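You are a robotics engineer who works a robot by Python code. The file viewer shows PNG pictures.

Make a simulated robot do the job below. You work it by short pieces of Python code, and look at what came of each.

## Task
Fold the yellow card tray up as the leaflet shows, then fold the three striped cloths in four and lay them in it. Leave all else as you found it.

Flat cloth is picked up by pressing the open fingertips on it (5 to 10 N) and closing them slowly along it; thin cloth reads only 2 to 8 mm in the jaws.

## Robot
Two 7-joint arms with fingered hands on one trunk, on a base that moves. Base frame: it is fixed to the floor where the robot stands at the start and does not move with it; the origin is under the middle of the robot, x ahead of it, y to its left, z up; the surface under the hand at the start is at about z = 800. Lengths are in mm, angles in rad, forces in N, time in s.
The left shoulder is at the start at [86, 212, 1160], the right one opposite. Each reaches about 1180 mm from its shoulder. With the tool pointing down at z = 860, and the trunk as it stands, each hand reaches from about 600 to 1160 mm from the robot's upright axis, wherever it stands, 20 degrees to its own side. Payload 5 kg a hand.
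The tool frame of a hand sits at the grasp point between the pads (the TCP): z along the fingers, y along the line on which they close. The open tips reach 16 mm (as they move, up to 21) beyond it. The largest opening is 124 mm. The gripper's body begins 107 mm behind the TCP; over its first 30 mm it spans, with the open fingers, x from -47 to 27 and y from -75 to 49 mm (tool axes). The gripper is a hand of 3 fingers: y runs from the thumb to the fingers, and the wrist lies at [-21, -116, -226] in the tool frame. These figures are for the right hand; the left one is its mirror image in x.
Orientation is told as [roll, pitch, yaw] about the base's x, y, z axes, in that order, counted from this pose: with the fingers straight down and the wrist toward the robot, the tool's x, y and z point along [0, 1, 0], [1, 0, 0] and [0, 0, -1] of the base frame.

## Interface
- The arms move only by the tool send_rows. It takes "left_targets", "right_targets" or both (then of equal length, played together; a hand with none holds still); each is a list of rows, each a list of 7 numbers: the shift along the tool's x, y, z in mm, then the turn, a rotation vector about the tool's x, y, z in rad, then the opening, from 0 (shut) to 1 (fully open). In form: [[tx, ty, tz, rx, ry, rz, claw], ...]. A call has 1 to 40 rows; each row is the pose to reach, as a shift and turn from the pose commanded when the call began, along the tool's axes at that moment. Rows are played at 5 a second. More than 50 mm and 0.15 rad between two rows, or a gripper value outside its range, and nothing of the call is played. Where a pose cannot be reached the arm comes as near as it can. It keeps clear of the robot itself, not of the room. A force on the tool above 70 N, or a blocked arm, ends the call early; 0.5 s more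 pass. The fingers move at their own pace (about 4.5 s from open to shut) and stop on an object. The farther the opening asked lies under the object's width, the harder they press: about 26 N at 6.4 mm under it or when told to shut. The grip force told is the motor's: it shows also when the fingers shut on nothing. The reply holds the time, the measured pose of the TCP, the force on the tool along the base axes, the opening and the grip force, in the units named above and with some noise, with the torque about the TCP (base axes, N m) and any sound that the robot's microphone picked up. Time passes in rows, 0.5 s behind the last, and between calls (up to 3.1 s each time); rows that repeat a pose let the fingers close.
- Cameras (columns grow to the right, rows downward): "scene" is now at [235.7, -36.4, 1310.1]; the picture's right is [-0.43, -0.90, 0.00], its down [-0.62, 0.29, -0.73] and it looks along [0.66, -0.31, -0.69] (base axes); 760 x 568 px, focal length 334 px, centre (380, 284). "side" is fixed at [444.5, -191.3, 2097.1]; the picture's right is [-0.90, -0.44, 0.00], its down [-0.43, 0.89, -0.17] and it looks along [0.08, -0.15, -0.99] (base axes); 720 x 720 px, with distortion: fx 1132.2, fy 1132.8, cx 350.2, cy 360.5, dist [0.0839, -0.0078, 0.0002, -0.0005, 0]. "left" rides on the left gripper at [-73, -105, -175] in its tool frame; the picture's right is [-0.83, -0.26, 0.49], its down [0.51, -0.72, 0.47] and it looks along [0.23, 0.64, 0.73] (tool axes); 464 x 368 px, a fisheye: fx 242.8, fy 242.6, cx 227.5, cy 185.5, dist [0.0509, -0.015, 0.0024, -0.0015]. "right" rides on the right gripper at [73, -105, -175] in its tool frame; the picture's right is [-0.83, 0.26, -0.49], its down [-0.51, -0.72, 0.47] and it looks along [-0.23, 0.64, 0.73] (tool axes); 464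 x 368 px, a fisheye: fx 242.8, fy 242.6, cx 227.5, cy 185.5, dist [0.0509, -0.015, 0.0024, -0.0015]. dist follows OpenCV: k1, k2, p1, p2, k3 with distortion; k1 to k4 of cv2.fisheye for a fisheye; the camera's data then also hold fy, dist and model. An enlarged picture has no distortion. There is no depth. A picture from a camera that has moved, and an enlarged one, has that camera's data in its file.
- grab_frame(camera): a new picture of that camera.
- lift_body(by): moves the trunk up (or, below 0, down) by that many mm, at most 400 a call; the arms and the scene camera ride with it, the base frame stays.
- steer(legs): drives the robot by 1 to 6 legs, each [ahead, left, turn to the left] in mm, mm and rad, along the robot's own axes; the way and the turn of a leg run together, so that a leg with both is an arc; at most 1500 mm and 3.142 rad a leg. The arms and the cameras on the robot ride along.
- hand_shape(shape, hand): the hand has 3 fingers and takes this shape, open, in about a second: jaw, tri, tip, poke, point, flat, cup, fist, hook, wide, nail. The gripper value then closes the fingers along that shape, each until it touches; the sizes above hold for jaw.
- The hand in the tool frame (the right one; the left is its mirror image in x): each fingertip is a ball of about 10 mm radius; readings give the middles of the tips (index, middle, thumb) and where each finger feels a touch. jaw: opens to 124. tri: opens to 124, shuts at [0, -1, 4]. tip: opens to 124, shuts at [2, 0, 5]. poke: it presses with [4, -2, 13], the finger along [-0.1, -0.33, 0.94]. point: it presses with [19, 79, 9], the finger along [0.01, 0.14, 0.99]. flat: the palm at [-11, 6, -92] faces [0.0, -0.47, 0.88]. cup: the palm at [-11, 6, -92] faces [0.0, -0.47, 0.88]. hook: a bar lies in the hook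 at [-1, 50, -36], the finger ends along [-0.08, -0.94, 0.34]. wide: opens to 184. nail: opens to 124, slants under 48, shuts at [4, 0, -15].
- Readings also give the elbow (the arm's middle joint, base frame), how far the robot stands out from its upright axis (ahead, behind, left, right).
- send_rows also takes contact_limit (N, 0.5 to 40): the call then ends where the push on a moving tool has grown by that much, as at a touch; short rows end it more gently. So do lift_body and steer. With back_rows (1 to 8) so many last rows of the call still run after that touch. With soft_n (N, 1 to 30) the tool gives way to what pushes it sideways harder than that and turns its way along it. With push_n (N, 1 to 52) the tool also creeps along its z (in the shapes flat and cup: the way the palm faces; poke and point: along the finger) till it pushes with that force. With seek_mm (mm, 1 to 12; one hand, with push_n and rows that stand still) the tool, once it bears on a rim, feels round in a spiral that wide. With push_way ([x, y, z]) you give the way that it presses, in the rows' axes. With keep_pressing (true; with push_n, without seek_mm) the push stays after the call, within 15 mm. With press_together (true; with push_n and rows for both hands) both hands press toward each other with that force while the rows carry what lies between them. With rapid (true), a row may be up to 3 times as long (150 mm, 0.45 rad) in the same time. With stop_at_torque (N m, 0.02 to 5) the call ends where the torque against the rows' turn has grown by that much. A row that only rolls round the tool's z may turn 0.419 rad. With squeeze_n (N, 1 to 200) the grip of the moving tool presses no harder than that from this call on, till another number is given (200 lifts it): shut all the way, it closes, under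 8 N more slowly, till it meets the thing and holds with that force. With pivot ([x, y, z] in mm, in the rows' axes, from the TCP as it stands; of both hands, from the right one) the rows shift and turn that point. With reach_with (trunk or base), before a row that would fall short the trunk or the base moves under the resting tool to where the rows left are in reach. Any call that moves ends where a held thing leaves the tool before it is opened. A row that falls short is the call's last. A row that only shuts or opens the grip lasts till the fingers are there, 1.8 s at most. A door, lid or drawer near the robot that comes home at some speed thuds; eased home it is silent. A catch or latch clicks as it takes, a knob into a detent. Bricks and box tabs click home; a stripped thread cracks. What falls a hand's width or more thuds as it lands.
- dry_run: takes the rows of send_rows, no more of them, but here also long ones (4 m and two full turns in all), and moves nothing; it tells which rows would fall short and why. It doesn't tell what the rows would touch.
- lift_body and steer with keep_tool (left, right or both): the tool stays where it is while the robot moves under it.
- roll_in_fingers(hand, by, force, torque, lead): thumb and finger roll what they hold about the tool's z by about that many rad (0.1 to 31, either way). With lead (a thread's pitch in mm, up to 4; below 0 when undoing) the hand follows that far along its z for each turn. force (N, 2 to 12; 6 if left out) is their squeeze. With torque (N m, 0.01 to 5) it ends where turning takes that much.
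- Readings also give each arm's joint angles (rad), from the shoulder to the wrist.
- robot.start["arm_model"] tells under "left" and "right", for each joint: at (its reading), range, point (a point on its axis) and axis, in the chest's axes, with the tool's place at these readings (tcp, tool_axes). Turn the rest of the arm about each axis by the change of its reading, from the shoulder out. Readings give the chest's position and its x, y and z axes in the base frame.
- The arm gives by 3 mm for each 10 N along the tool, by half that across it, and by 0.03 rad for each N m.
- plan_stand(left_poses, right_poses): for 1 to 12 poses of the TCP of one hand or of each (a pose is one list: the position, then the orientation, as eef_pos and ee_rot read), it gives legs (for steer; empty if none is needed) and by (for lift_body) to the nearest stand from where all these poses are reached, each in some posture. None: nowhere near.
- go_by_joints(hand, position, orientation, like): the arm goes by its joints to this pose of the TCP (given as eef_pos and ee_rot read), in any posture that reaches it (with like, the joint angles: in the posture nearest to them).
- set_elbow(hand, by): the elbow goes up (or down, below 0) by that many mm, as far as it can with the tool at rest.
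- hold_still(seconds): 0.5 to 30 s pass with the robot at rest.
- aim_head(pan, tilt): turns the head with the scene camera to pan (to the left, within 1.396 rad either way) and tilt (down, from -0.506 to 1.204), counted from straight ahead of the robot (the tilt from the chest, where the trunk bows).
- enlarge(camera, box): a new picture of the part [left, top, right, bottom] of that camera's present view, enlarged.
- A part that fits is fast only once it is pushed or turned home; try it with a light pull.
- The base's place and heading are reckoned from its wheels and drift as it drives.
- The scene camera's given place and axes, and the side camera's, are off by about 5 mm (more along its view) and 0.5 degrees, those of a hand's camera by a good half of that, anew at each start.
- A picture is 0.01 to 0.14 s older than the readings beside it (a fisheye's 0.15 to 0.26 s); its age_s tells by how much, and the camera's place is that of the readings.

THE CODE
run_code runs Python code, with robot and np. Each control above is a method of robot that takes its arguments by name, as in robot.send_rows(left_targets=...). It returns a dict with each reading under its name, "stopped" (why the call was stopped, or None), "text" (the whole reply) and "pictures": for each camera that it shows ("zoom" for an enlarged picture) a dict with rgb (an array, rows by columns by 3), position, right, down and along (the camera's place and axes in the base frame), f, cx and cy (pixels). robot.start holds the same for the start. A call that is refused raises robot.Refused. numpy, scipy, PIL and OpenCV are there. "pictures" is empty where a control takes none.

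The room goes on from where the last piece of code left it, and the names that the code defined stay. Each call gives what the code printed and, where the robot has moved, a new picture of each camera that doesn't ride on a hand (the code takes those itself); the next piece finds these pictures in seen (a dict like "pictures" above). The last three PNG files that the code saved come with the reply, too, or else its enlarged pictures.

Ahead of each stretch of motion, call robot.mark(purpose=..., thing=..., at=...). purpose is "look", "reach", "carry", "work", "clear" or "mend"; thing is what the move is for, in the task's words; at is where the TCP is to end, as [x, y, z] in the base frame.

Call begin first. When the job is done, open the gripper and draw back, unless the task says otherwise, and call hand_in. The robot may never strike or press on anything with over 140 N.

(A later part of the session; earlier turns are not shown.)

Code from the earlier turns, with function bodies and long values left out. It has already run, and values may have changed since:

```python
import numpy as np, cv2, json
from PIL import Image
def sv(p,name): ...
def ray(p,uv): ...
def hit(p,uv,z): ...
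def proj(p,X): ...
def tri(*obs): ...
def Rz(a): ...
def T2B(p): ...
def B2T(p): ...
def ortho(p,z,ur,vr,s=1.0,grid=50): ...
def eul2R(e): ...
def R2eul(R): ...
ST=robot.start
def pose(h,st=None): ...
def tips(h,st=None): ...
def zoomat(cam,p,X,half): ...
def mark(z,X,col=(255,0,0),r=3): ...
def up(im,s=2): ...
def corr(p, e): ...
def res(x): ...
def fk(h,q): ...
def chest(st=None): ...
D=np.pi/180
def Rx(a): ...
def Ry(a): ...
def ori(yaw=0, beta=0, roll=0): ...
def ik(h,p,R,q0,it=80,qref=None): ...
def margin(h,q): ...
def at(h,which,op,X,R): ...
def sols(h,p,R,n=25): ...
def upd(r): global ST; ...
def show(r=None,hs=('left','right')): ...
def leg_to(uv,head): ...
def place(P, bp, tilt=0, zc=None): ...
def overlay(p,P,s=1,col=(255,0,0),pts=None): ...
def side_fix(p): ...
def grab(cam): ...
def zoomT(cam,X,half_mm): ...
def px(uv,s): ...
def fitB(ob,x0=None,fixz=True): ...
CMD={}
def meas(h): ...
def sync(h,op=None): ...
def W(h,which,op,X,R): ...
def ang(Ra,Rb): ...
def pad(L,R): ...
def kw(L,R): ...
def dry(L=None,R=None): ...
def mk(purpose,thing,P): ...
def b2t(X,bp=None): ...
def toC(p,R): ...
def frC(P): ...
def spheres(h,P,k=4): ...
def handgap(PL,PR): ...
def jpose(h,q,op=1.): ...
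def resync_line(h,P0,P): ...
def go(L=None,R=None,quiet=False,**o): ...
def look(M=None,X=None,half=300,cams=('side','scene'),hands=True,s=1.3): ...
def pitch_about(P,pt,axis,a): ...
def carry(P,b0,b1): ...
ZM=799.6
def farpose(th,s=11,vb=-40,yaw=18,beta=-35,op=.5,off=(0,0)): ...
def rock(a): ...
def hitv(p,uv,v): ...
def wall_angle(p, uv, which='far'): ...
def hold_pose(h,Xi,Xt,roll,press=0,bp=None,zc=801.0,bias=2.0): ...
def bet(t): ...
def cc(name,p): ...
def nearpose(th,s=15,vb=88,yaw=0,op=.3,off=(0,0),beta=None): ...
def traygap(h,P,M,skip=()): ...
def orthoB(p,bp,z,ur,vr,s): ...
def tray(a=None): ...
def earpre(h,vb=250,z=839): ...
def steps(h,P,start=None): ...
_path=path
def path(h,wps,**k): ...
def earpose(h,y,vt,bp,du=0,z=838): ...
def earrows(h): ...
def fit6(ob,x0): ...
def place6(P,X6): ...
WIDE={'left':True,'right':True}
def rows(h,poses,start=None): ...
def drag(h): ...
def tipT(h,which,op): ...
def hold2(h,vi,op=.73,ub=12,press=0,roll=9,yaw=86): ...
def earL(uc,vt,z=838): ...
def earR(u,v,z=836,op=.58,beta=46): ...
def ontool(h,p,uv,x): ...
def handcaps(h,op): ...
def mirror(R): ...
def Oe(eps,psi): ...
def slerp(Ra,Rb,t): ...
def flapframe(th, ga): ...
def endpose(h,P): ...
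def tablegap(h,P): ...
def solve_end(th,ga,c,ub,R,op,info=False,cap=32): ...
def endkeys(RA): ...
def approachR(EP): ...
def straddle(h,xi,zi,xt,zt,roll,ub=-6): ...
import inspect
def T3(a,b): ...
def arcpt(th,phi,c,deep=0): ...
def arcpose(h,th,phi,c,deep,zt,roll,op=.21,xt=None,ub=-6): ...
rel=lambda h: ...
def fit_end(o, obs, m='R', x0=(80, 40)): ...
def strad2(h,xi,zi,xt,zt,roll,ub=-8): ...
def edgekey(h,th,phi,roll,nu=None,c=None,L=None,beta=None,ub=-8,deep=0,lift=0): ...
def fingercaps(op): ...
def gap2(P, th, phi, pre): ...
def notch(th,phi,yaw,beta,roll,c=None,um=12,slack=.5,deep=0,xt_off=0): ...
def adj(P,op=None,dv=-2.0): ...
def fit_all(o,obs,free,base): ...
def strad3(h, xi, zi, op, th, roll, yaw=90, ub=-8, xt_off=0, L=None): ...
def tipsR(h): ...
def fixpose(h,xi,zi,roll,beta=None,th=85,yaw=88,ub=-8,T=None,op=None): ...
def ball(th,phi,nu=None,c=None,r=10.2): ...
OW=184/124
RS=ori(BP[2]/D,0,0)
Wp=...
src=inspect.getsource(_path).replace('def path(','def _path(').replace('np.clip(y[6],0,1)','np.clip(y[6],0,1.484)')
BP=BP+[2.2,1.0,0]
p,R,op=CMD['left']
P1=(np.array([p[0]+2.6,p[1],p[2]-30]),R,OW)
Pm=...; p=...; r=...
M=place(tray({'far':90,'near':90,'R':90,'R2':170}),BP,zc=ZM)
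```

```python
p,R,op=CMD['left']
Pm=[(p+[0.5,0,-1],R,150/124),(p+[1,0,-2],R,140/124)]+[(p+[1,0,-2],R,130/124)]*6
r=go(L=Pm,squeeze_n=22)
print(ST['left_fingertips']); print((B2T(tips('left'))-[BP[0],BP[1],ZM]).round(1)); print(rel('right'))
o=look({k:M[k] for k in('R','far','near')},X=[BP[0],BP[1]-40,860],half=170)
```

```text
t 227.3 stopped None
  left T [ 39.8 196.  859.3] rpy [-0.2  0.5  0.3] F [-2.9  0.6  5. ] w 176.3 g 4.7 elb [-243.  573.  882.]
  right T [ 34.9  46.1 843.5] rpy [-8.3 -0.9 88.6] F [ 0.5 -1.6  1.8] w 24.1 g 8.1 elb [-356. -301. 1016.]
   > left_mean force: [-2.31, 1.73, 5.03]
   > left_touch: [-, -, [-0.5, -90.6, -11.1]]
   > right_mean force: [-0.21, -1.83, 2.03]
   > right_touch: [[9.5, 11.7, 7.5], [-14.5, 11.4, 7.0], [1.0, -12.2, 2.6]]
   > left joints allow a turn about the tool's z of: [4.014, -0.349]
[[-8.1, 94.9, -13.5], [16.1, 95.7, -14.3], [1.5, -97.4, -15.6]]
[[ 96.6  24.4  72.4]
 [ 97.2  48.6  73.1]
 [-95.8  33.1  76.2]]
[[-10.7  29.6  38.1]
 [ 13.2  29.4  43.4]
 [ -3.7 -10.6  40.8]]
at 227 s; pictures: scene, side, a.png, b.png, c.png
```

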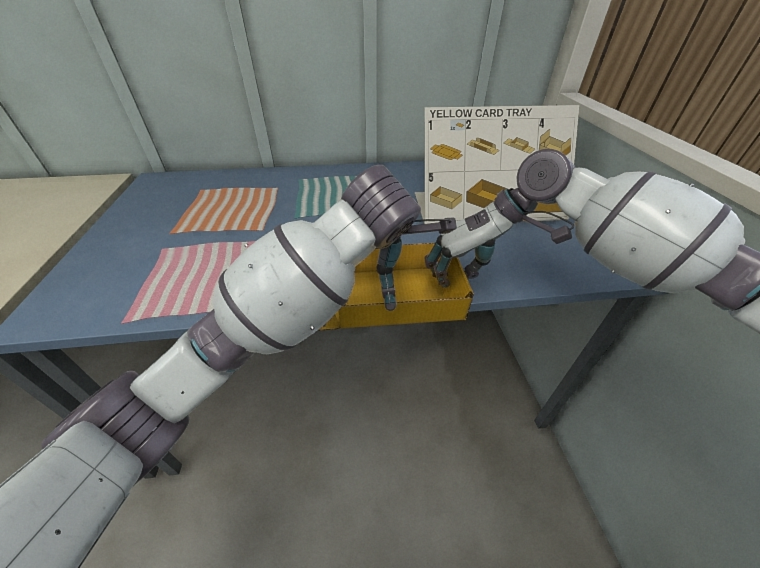

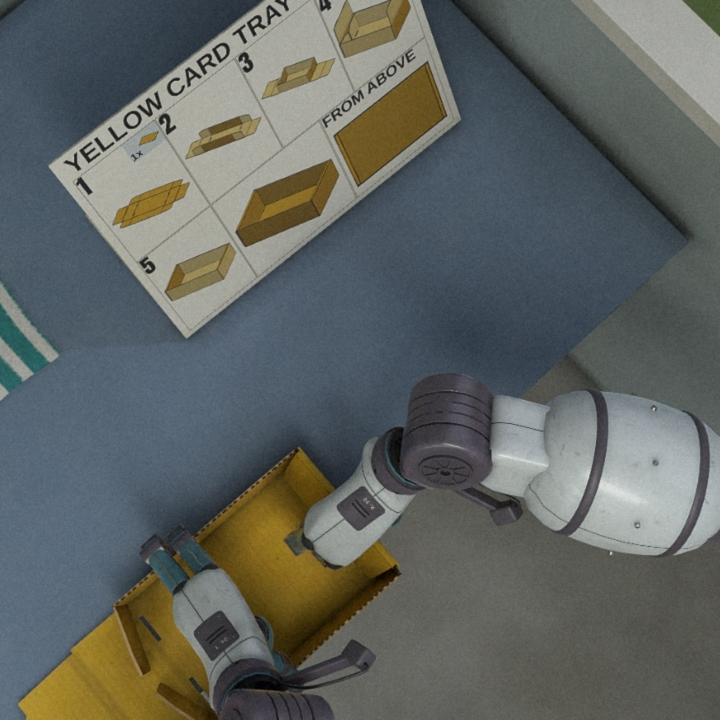

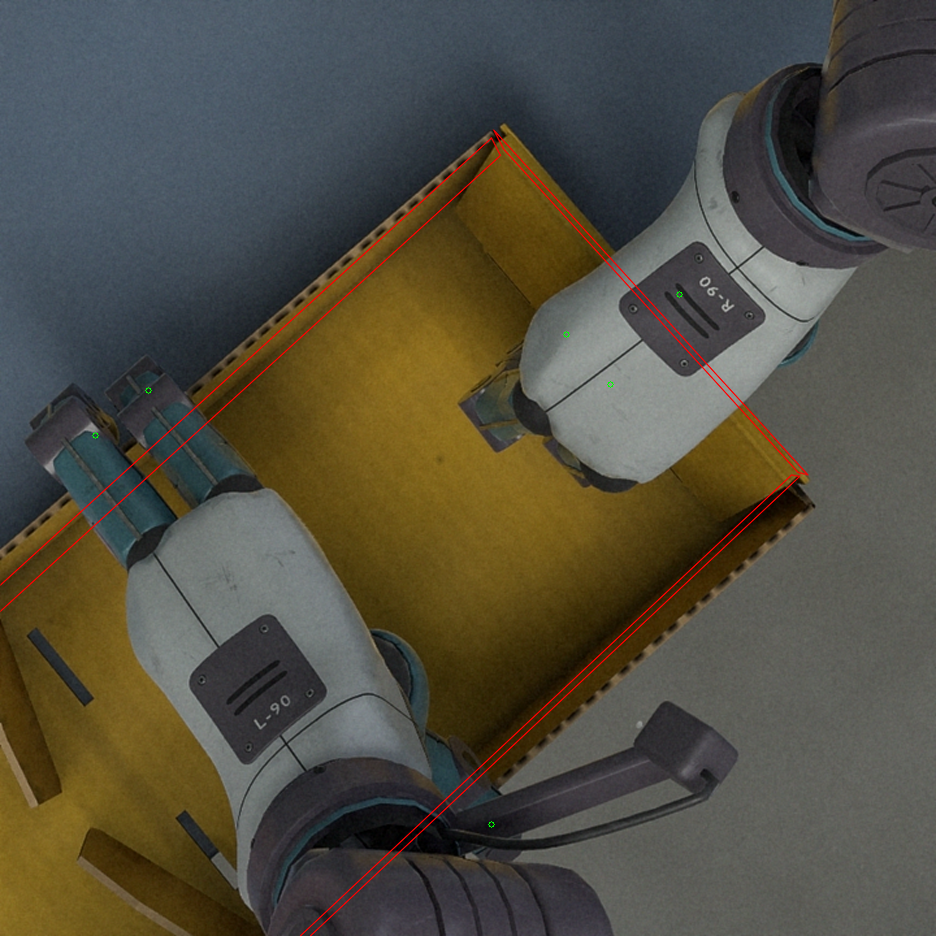

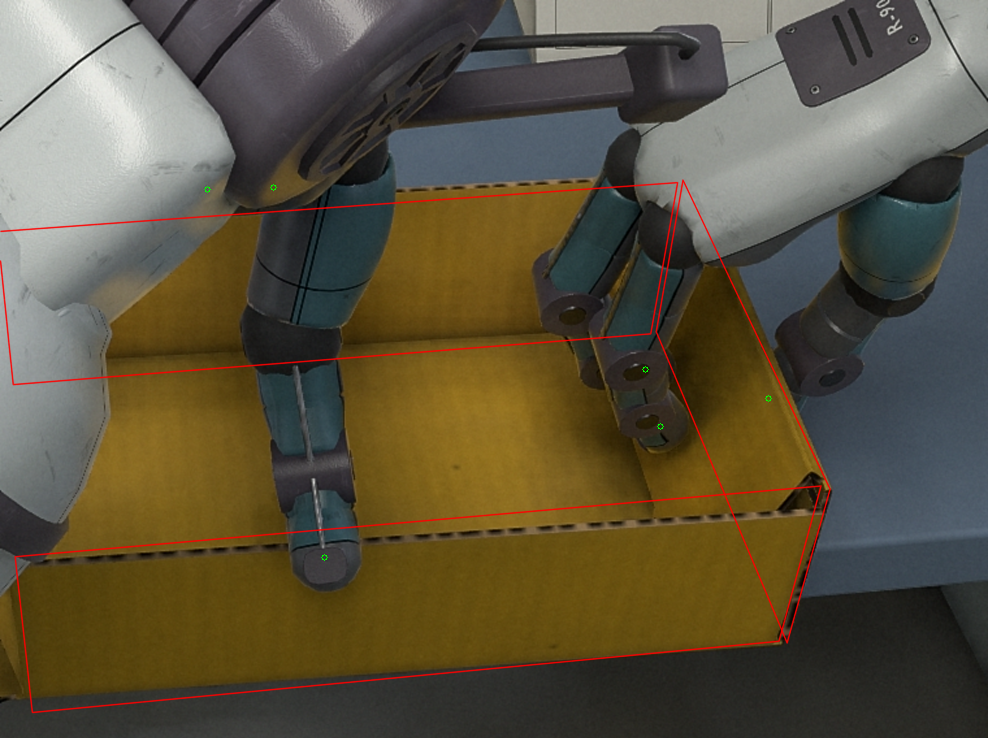

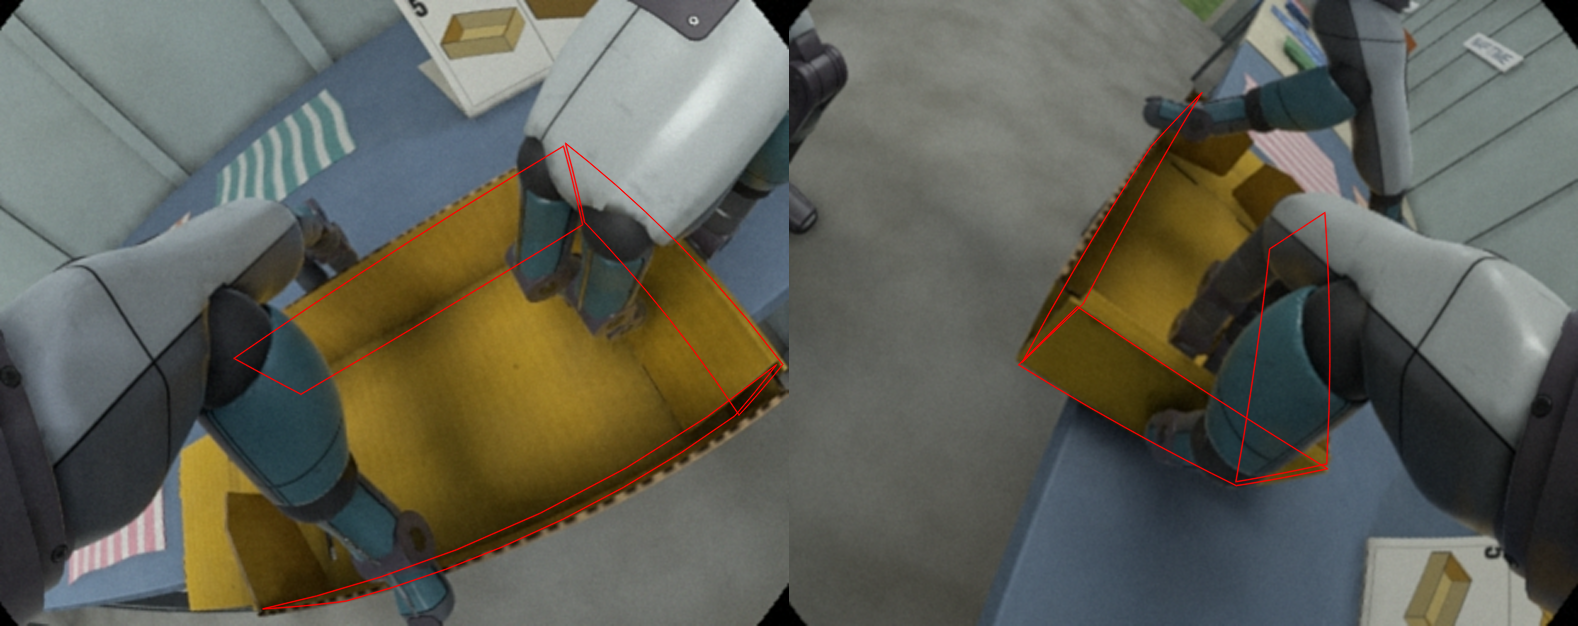

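```python
p,R,op=CMD['left']
Pm=[(p+[-d,0,0],R,op) for d in (1.5,3,4.5,5.5,5.5,5.5,5.5,5.5)]
r=go(L=Pm,squeeze_n=22)
print(ST['left_fingertips']); print((B2T(tips('left'))-[BP[0],BP[1],ZM]).round(1)); print(rel('right'))
o=look({k:M[k] for k in('R','far','near')},X=[BP[0],BP[1]-40,860],half=170)
```

```text
t 229.2 stopped None
  left T [ 35.4 195.7 859.1] rpy [-0.2  0.3  0.3] F [0.9 0.9 4.8] w 175.2 g 5.1 elb [-244.  573.  880.]
  right T [ 34.7  46.  843.9] rpy [-8.3 -0.8 88.6] F [-1.3 -1.8  3.1] w 24.1 g 7.6 elb [-356. -301. 1017.]
   > left_mean force: [1.16, 0.45, 4.88]
   > left_touch: [[-8.5, 86.4, -17.3], [16.1, 86.8, -13.5], [1.4, -87.4, -10.7]]
   > right_mean force: [-1.99, -1.27, 3.21]
   > right_touch: [[8.9, 11.4, 6.7], [-15.1, 10.9, 6.4], [0.9, -12.1, 2.6]]
   > left joints allow a turn about the tool's z of: [4.014, -0.349]
[[-8.1, 94.9, -13.5], [15.5, 96.4, -12.4], [0.1, -97.2, -15.4]]
[[  92.1   24.3   72.6]
 [  93.5   47.9   71.4]
 [-100.    31.4   75.4]]
[[-11.   29.5  38.5]
 [ 13.   29.3  43.8]
 [ -4.6 -11.   41.1]]
at 229 s; pictures: scene, side, a.png, b.png, c.png
```

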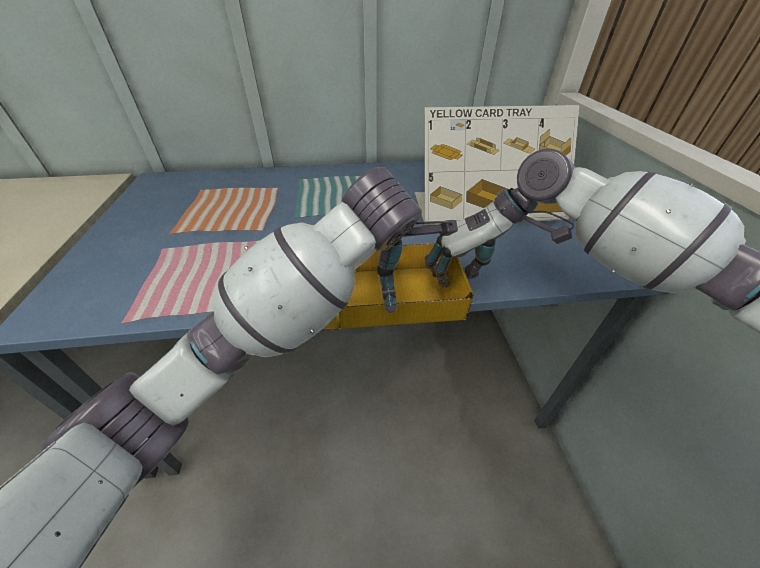

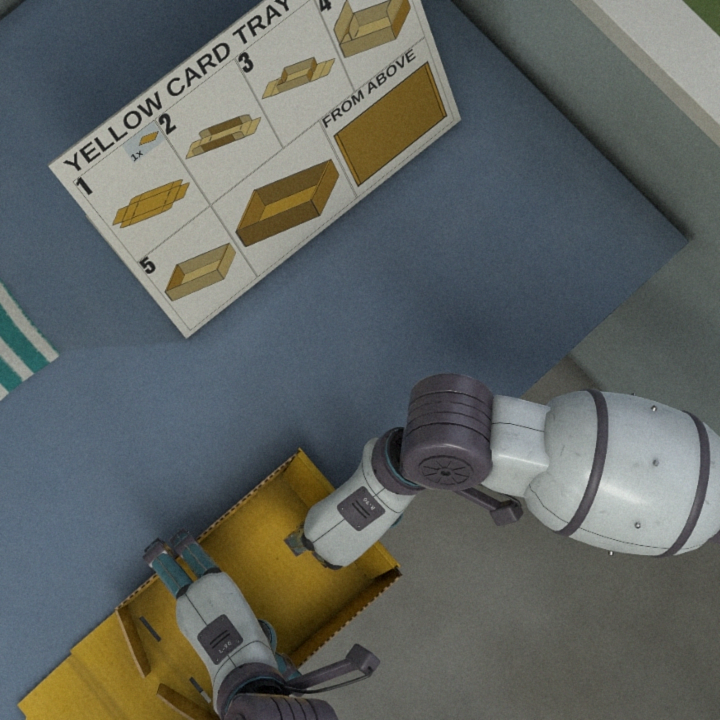

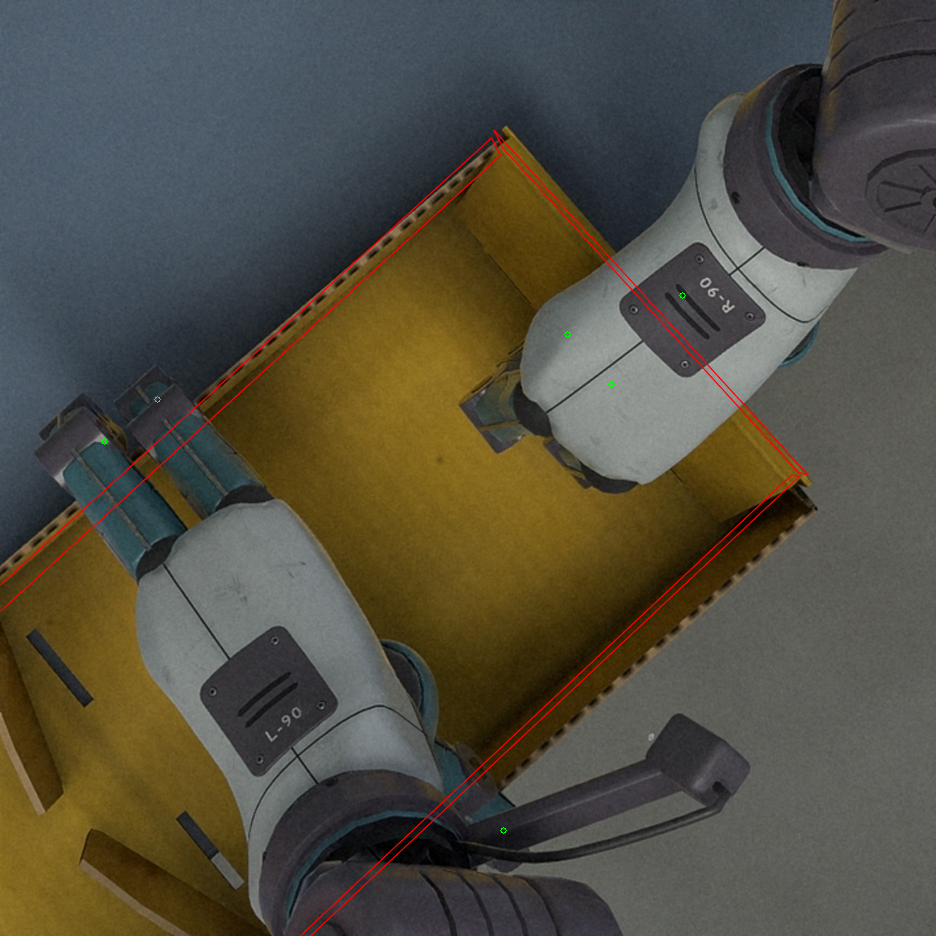

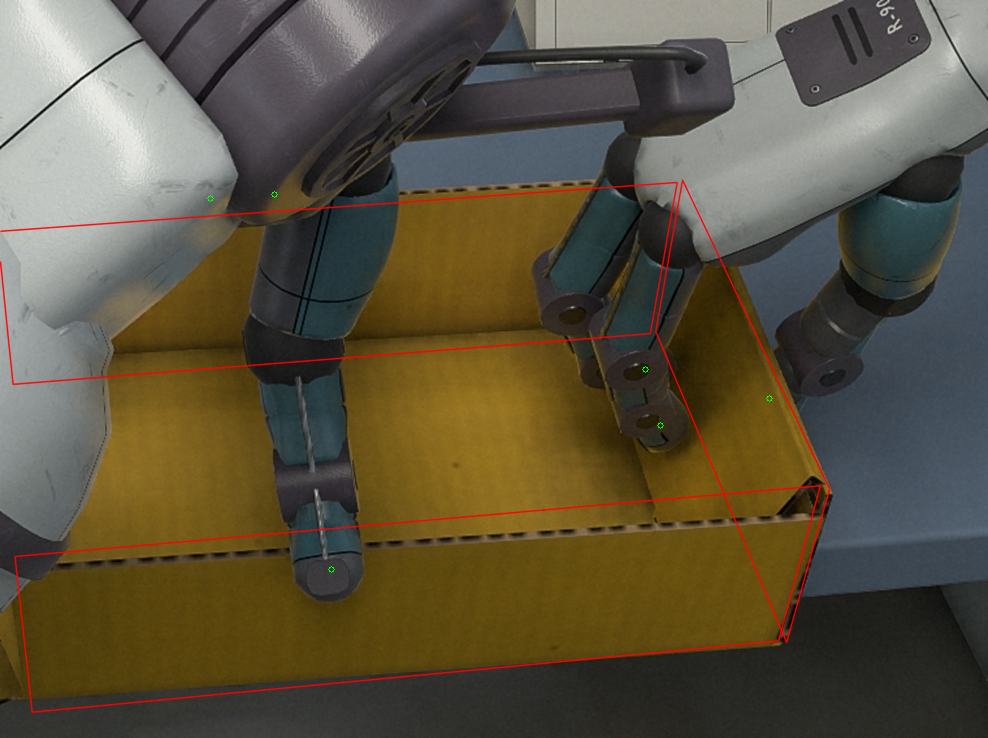

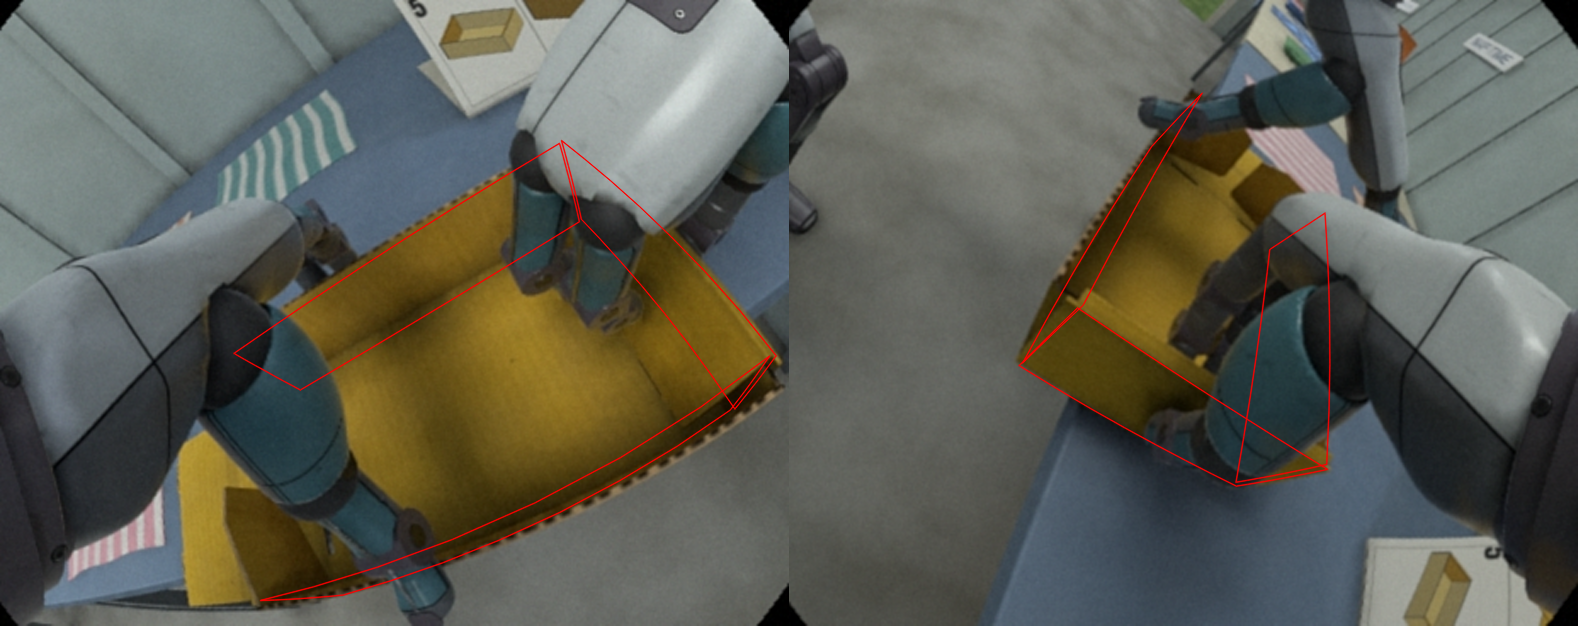

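```python
p,R,op=CMD['left']; pr,Rr,_=CMD['right']
PL=[(p+[d,0,z],R,op) for d,z in ((0.5,.5),(1,1),(1.5,1.5),(2,1.5),(2.5,2),(3,2),(3.5,2),(4,2),(4,2),(4,2))]
PR=[(pr+[0,1.5,0],Rr,29/124)]*len(PL)
r=go(L=PL,R=PR)
print(ST['left_fingertips']); print((B2T(tips('left'))-[BP[0],BP[1],ZM]).round(1)); print(rel('right'))
o=look({k:M[k] for k in('R','far','near')},X=[BP[0],BP[1]-40,860],half=170)
```

```text
t 231.3 stopped None
  left T [ 38.9 196.  860.5] rpy [-0.1  0.4  0.3] F [-1.6  0.6  3.5] w 171.7 g 5.7 elb [-241.  575.  884.]
  right T [ 35.1  47.6 843.5] rpy [-8.2 -0.9 88.6] F [-0.9 -0.9  1. ] w 29.0 g 0.1 elb [-355. -300. 1016.]
   > left_mean force: [-1.22, 1.17, 3.53]
   > left_touch: [-, -, [0.3, -84.4, -9.8]]
   > right_mean force: [-1.17, -0.41, 1.09]
   > right_touch: [[9.4, 14.7, 7.7], -, [0.7, -13.8, 2.7]]
   > left joints allow a turn about the tool's z of: [4.014, -0.349]
   > right joints allow a turn about the tool's z of: [1.92, -2.443]
[[-8.2, 93.0, -11.6], [16.3, 93.9, -12.0], [0.5, -95.6, -13.1]]
[[ 93.7  24.5  71.9]
 [ 94.5  49.   72.2]
 [-94.9  32.1  74.7]]
[[-10.8  33.8  38.2]
 [ 13.7  32.6  43.8]
 [ -4.3 -12.1  41. ]]
at 231 s; pictures: scene, side, a.png, b.png, c.png
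```

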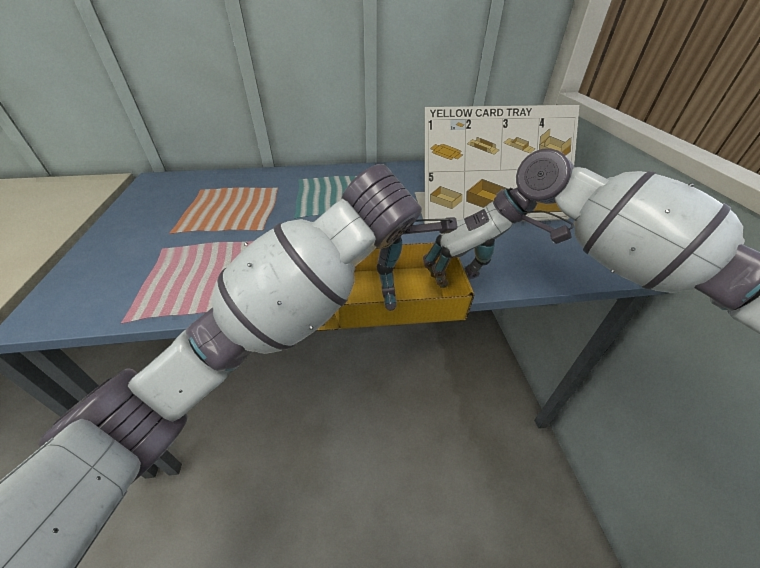

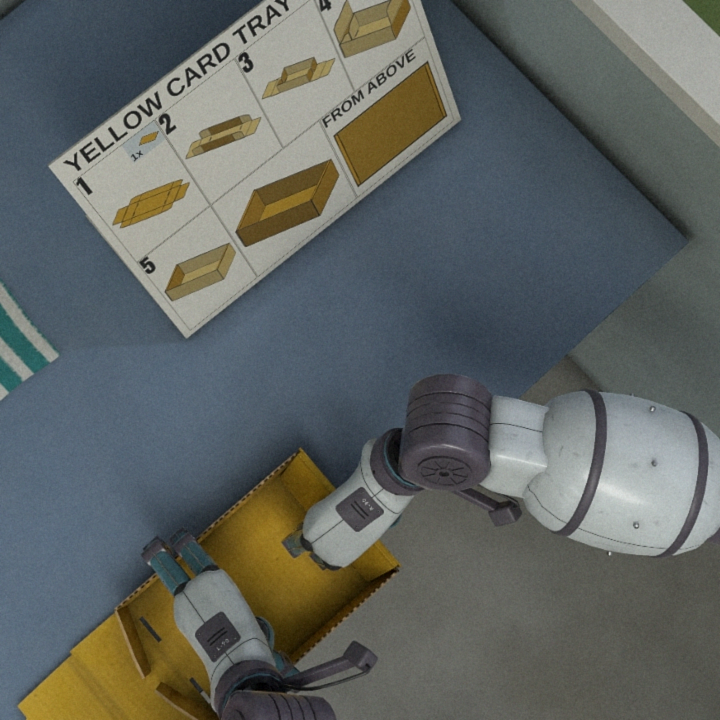

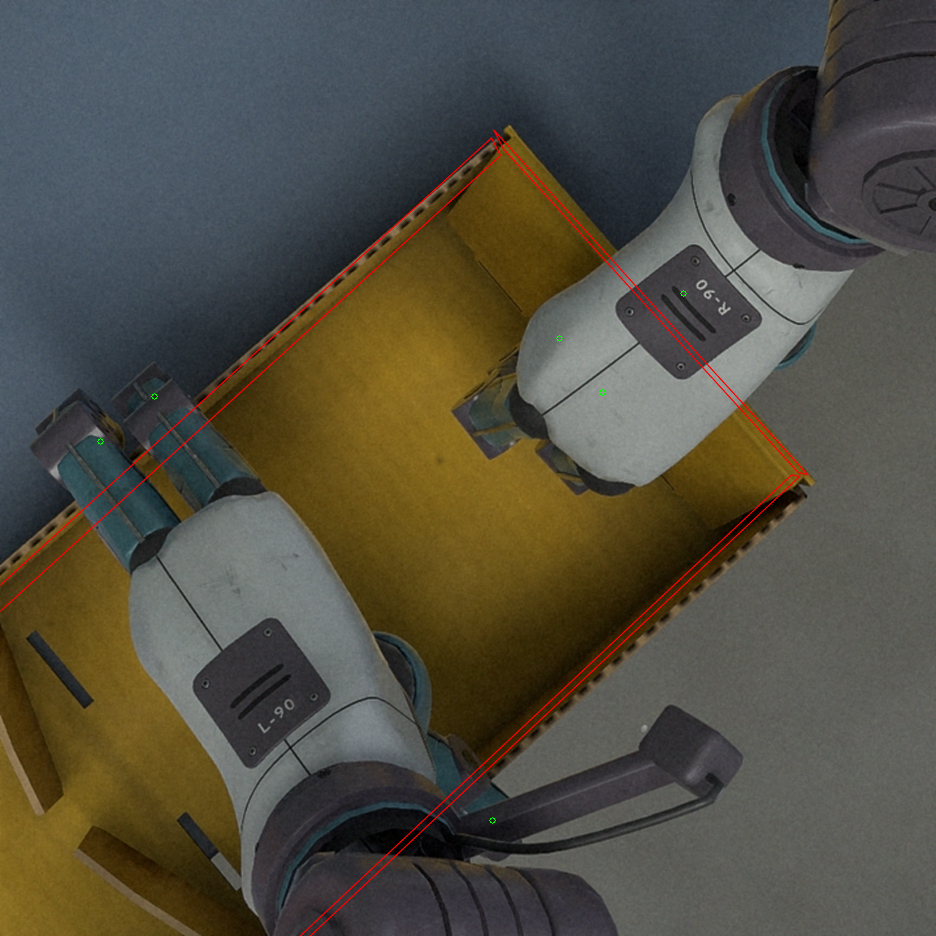

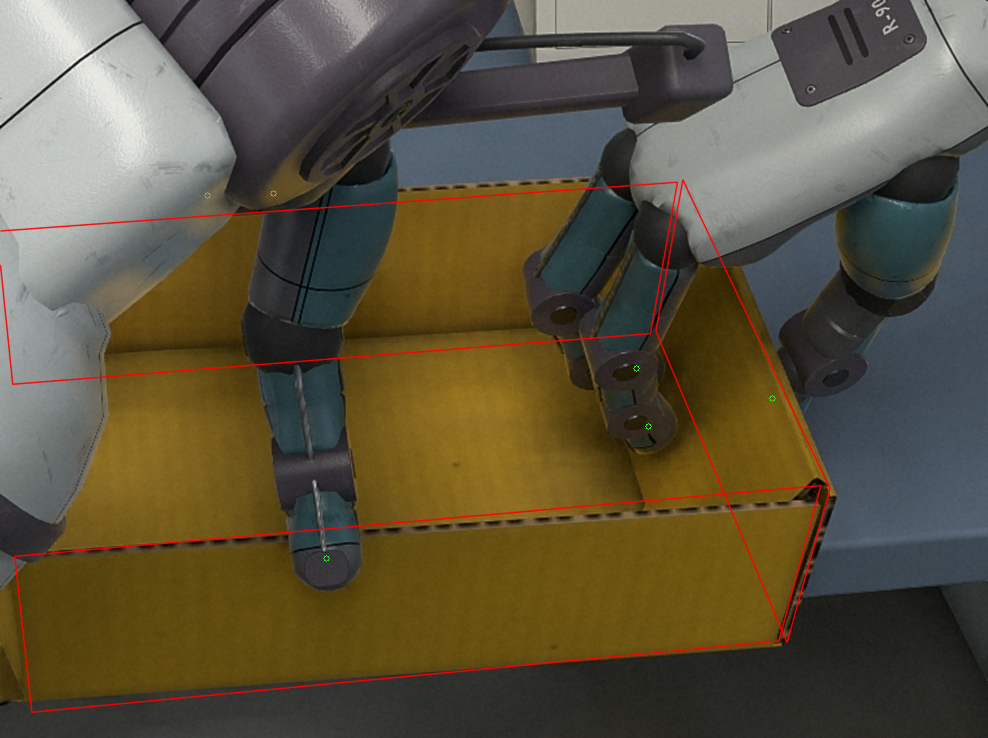

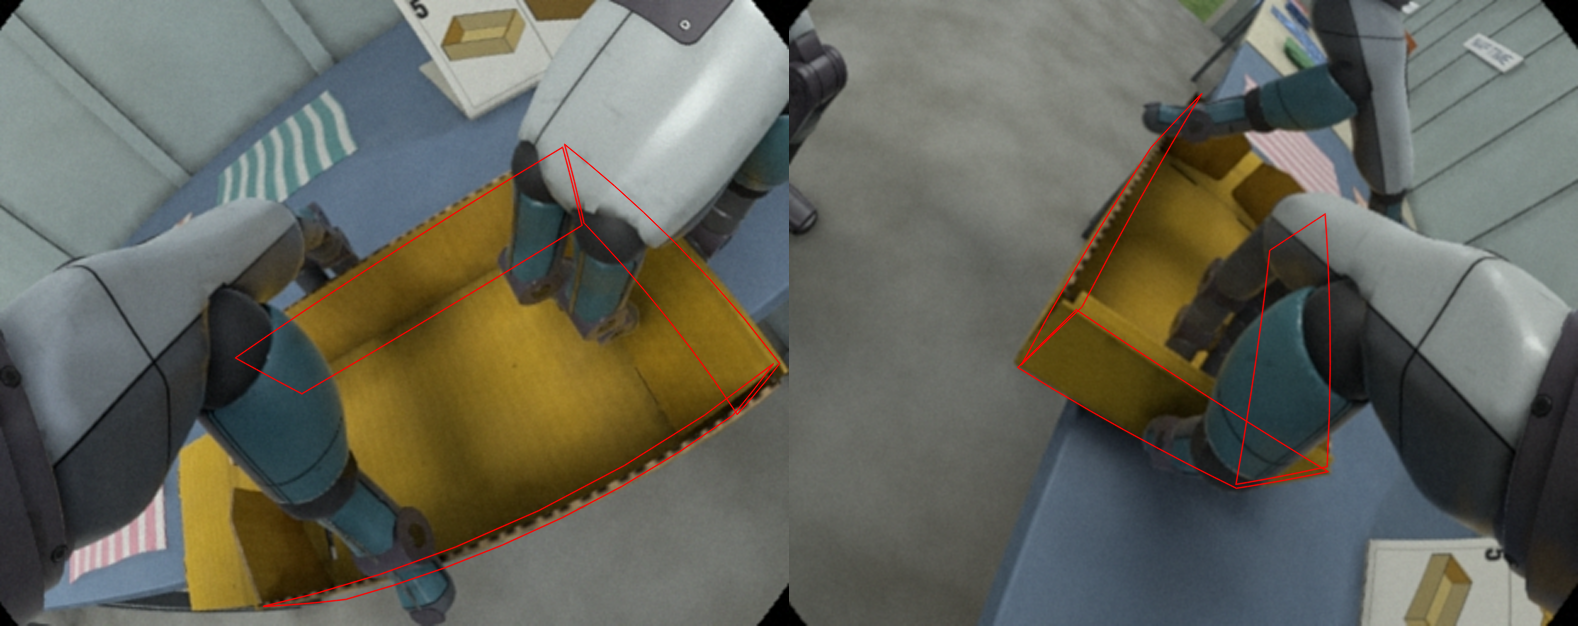

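```python
p,R,op=CMD['left']; pr,Rr,_=CMD['right']
PL=[(p+[d,0,z],R,op) for d,z in ((0.5,1),(1,2),(1,3),(1,3.5))]
r=go(L=PL,quiet=True)
PR=[(pr+[0,-d,0],Rr,0) for d in (0.5,1.5,3,4.5,6,7.5,8.5,9,9,9,9,9)]
mk('work','right inner wall of the tray',PR); r=go(R=PR,squeeze_n=200)
print(ST['left_fingertips']); print((B2T(tips('left'))-[BP[0],BP[1],ZM]).round(1)); print(rel('right'))
o=look({k:M[k] for k in('R','far','near')},X=[BP[0],BP[1]-40,860],half=170)
```

```text
t 235.7 stopped None
  left T [ 40.3 193.4 863. ] rpy [-0.1 -0.1  0.3] F [-0.2 -7.2  1.1] w 163.0 g 22.0 elb [-240.  573.  885.]
  right T [ 35.3  40.7 842.9] rpy [-8.1 -1.  88.8] F [-1.3  6.9 -0.2] w 12.2 g 26.5 elb [-357. -303. 1016.]
   > left_mean force: [-2.28, -6.19, 1.04]
   > left_touch: [[-9.6, 80.9, -15.0], [15.0, 83.0, -7.8], [0.1, -81.5, -8.0]]
   > right_mean force: [1.55, 6.72, -0.18]
   > right_touch: [[7.4, 5.9, 4.5], [-14.6, 5.9, 2.7], [-0.2, -2.1, 1.3]]
   > right joints allow a turn about the tool's z of: [1.92, -2.269]
[[-9.8, 88.5, -9.3], [14.7, 89.6, -7.8], [-0.7, -89.8, -7.9]]
[[ 90.6  20.2  72.9]
 [ 91.6  44.7  71.3]
 [-87.8  28.3  71.1]]
[[-10.5  17.8  37.9]
 [ 12.9  17.   42.5]
 [ -3.1  -7.3  42.4]]
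at 236 s; pictures: scene, side, a.png, b.png, c.png
```

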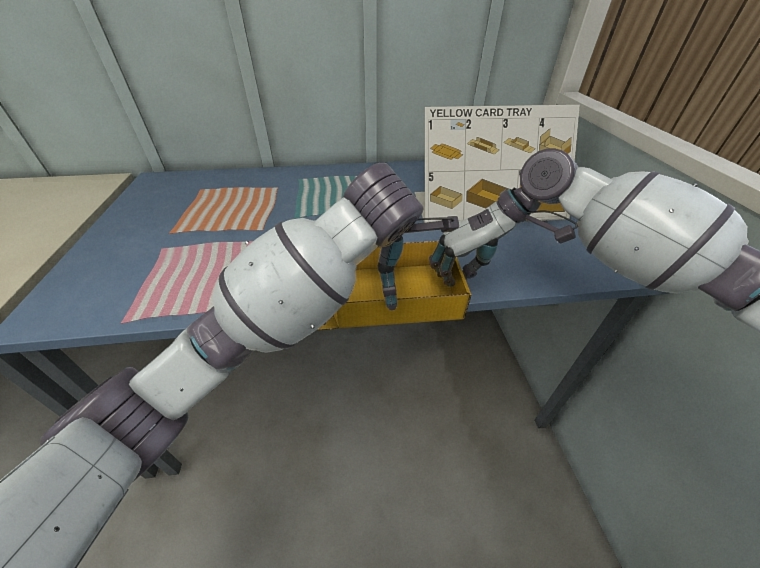

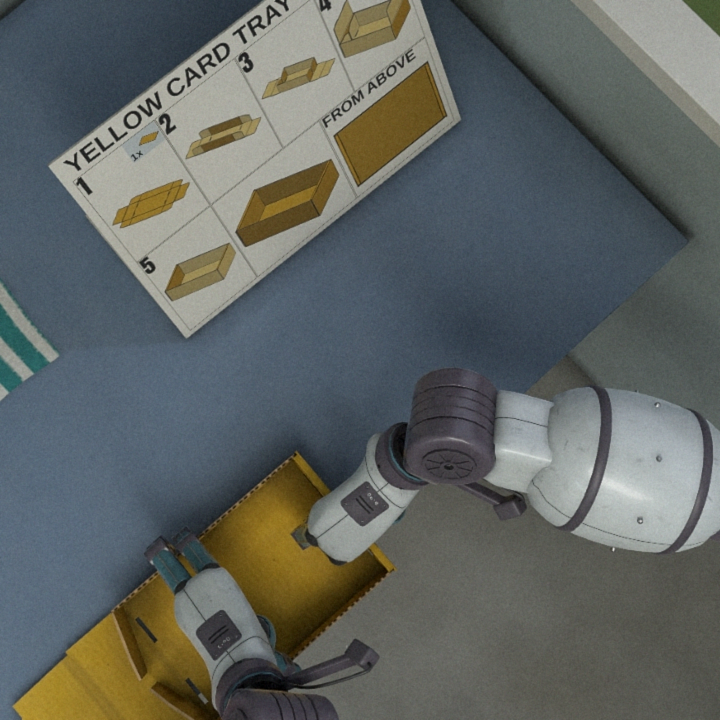

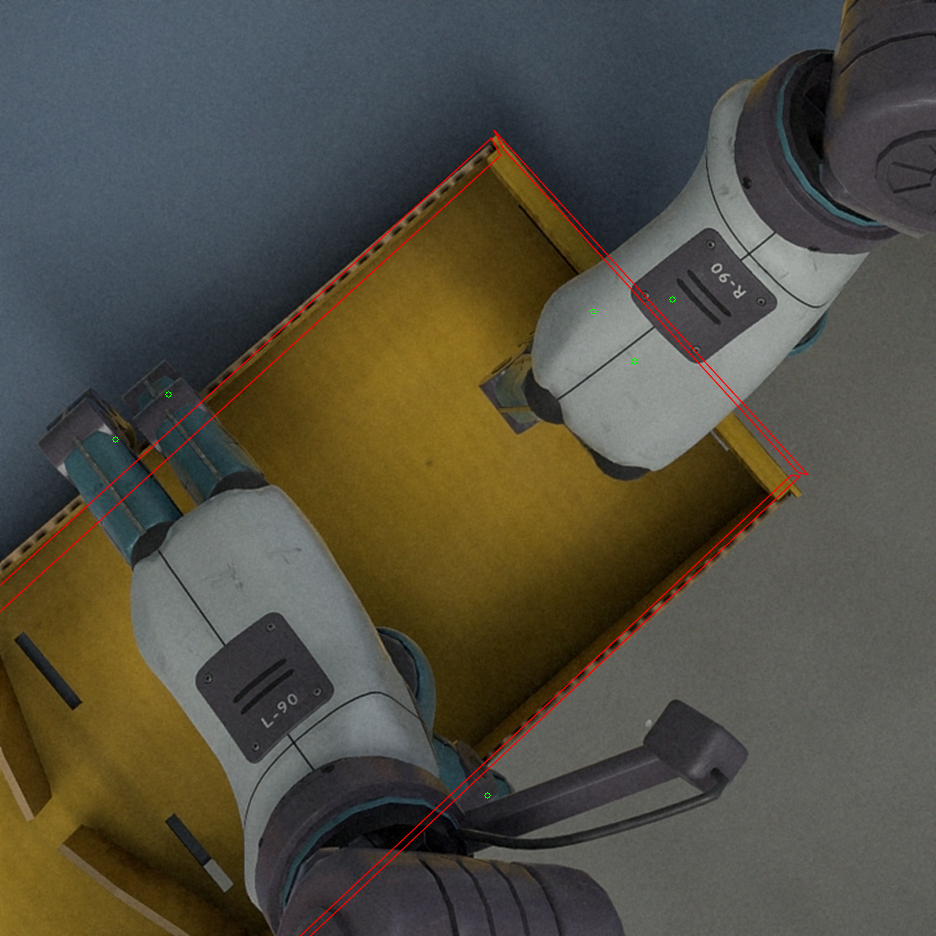

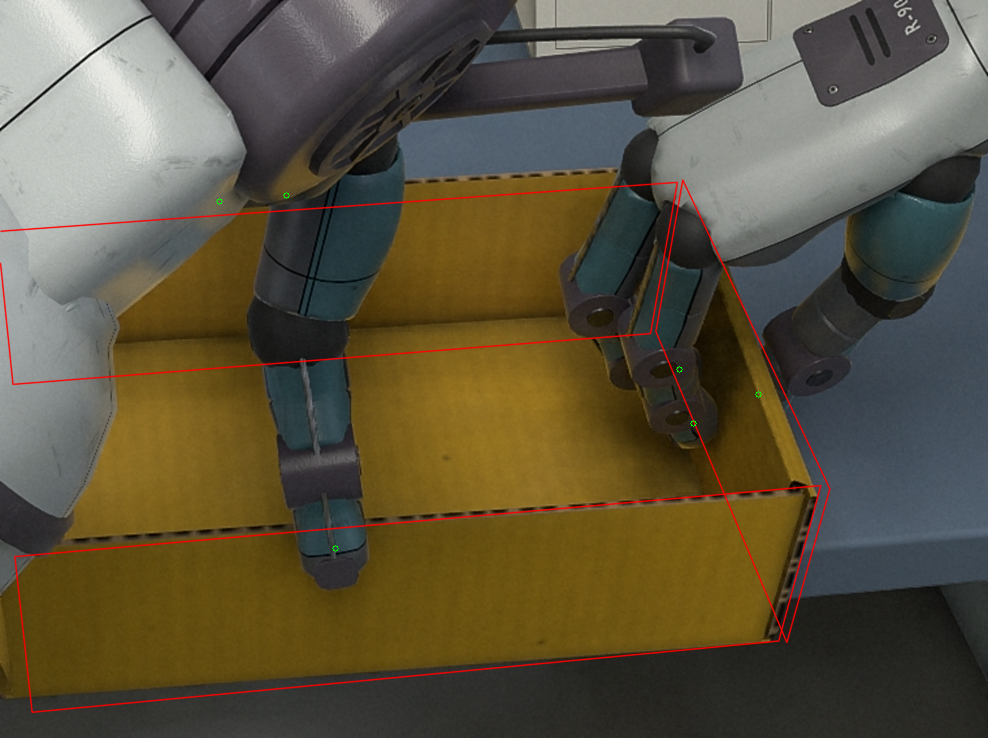

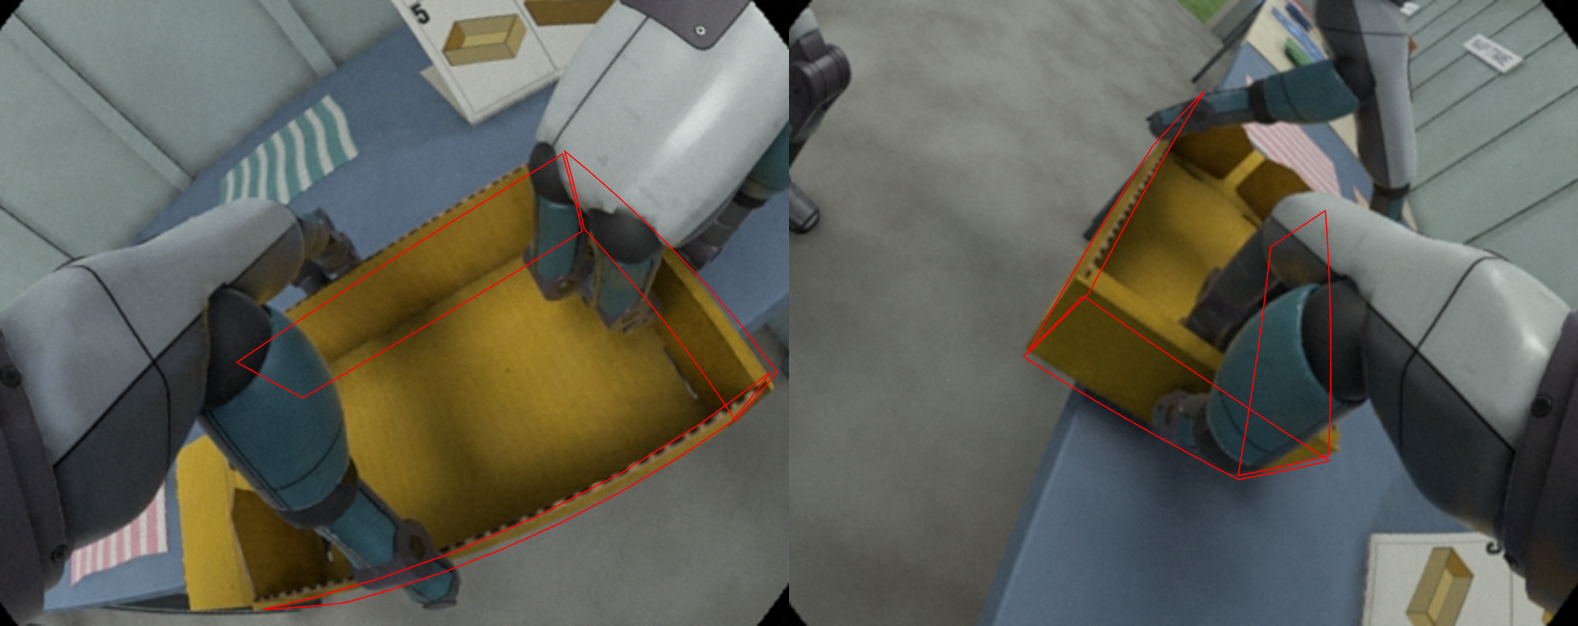

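```python
print(ST['text']); print([k for k in ST.keys()])
z1=zoomT('side',[BP[0]+43,BP[1]-118,805],45); z2=zoomT('side',[BP[0]-50,BP[1]-118,805],45); Image.fromarray(np.hstack([z1['rgb'],z2['rgb']])).save('a.png')
z3=cc('left',robot.enlarge(camera='left',box=[350,165,450,265])['pictures']['zoom']); Image.fromarray(up(np.clip(z3['rgb'].astype(float)*1.7,0,255).astype(np.uint8),2)).save('b.png')
z4=zoomT('scene',[BP[0]-20,BP[1]-118,835],70); Image.fromarray(up(z4['rgb'],1.3)).save('c.png')
```

```text
t: 235.7
left_eef_pos: [522.4, -108.3, 863.0]
left_ee_rot: [-0.002, -0.002, -0.398]
left_ft_force: [-3.0, -6.5, 1.1]
left_mean force: [-2.28, -6.19, 1.04]
left_wrist_torque: [0.02, -0.02, 0.11]
left_width: 163.0
left_finger_force: 22.0
left_shape: wide
left_fingertips: [[-9.8, 88.5, -9.3], [14.7, 89.6, -7.8], [-0.7, -89.8, -7.9]]
left_touch: [[-9.6, 80.9, -15.0], [15.0, 83.0, -7.8], [0.1, -81.5, -8.0]]
left_joint angles: [1.473, 0.225, -0.932, 1.826, 0.351, -1.792, 0.99]
left_elbow: [414.0, 351.0, 885.0]
right_eef_pos: [457.8, -246.7, 842.9]
right_ee_rot: [-0.141, -0.017, 1.147]
right_ft_force: [1.5, 6.9, -0.2]
right_mean force: [1.55, 6.72, -0.18]
right_wrist_torque: [0.03, -0.12, -0.02]
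right_width: 12.2
right_finger_force: 26.5
right_shape: wide
right_fingertips: [[8.5, 12.7, 4.5], [-15.3, 12.5, 3.2], [0.0, -12.1, 0.7]]
right_touch: [[7.4, 5.9, 4.5], [-14.6, 5.9, 2.7], [-0.2, -2.1, 1.3]]
right_joint angles: [1.574, 0.953, -0.983, 1.677, 1.744, -1.222, -1.038]
right_elbow: [-38.1, -408.1, 1016.2]
right joints allow a turn about the tool's z of: [1.92, -2.269]
trunk travel left (down, up): [-353.0, 210.0]
robot x, y, heading: [-131.6, 270.0, -0.402]
stands out: [860.0, 280.0, 370.0, 680.0]
chest position: [-69.9, 240.5, 1170.4]
chest axes: [[0.7774, -0.3293, -0.536], [0.3901, 0.9208, 0.0], [0.4935, -0.2091, 0.8442]]
head pan, tilt: [-0.12, 0.75]
['stopped', 'text', 't', 'left_eef_pos', 'left_ee_rot', 'left_ft_force', 'left_mean force', 'left_wrist_torque', 'left_width', 'left_finger_force', 'left_shape', 'left_fingertips', 'left_touch', 'left_joint angles', 'left_elbow', 'right_eef_pos', 'right_ee_rot', 'right_ft_force', 'right_mean force', 'right_wrist_torque', 'right_width', 'right_finger_force', 'right_shape', 'right_fingertips', 'right_touch', 'right_joint angles', 'right_elbow', "right joints allow a turn about the tool's z of", 'trunk travel left (down, up)', 'robot x, y, heading', 'stands out', 'chest position', 'chest axes', 'head pan, tilt', 'pictures']
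at 236 s; pictures: a.png, b.png, c.png
```

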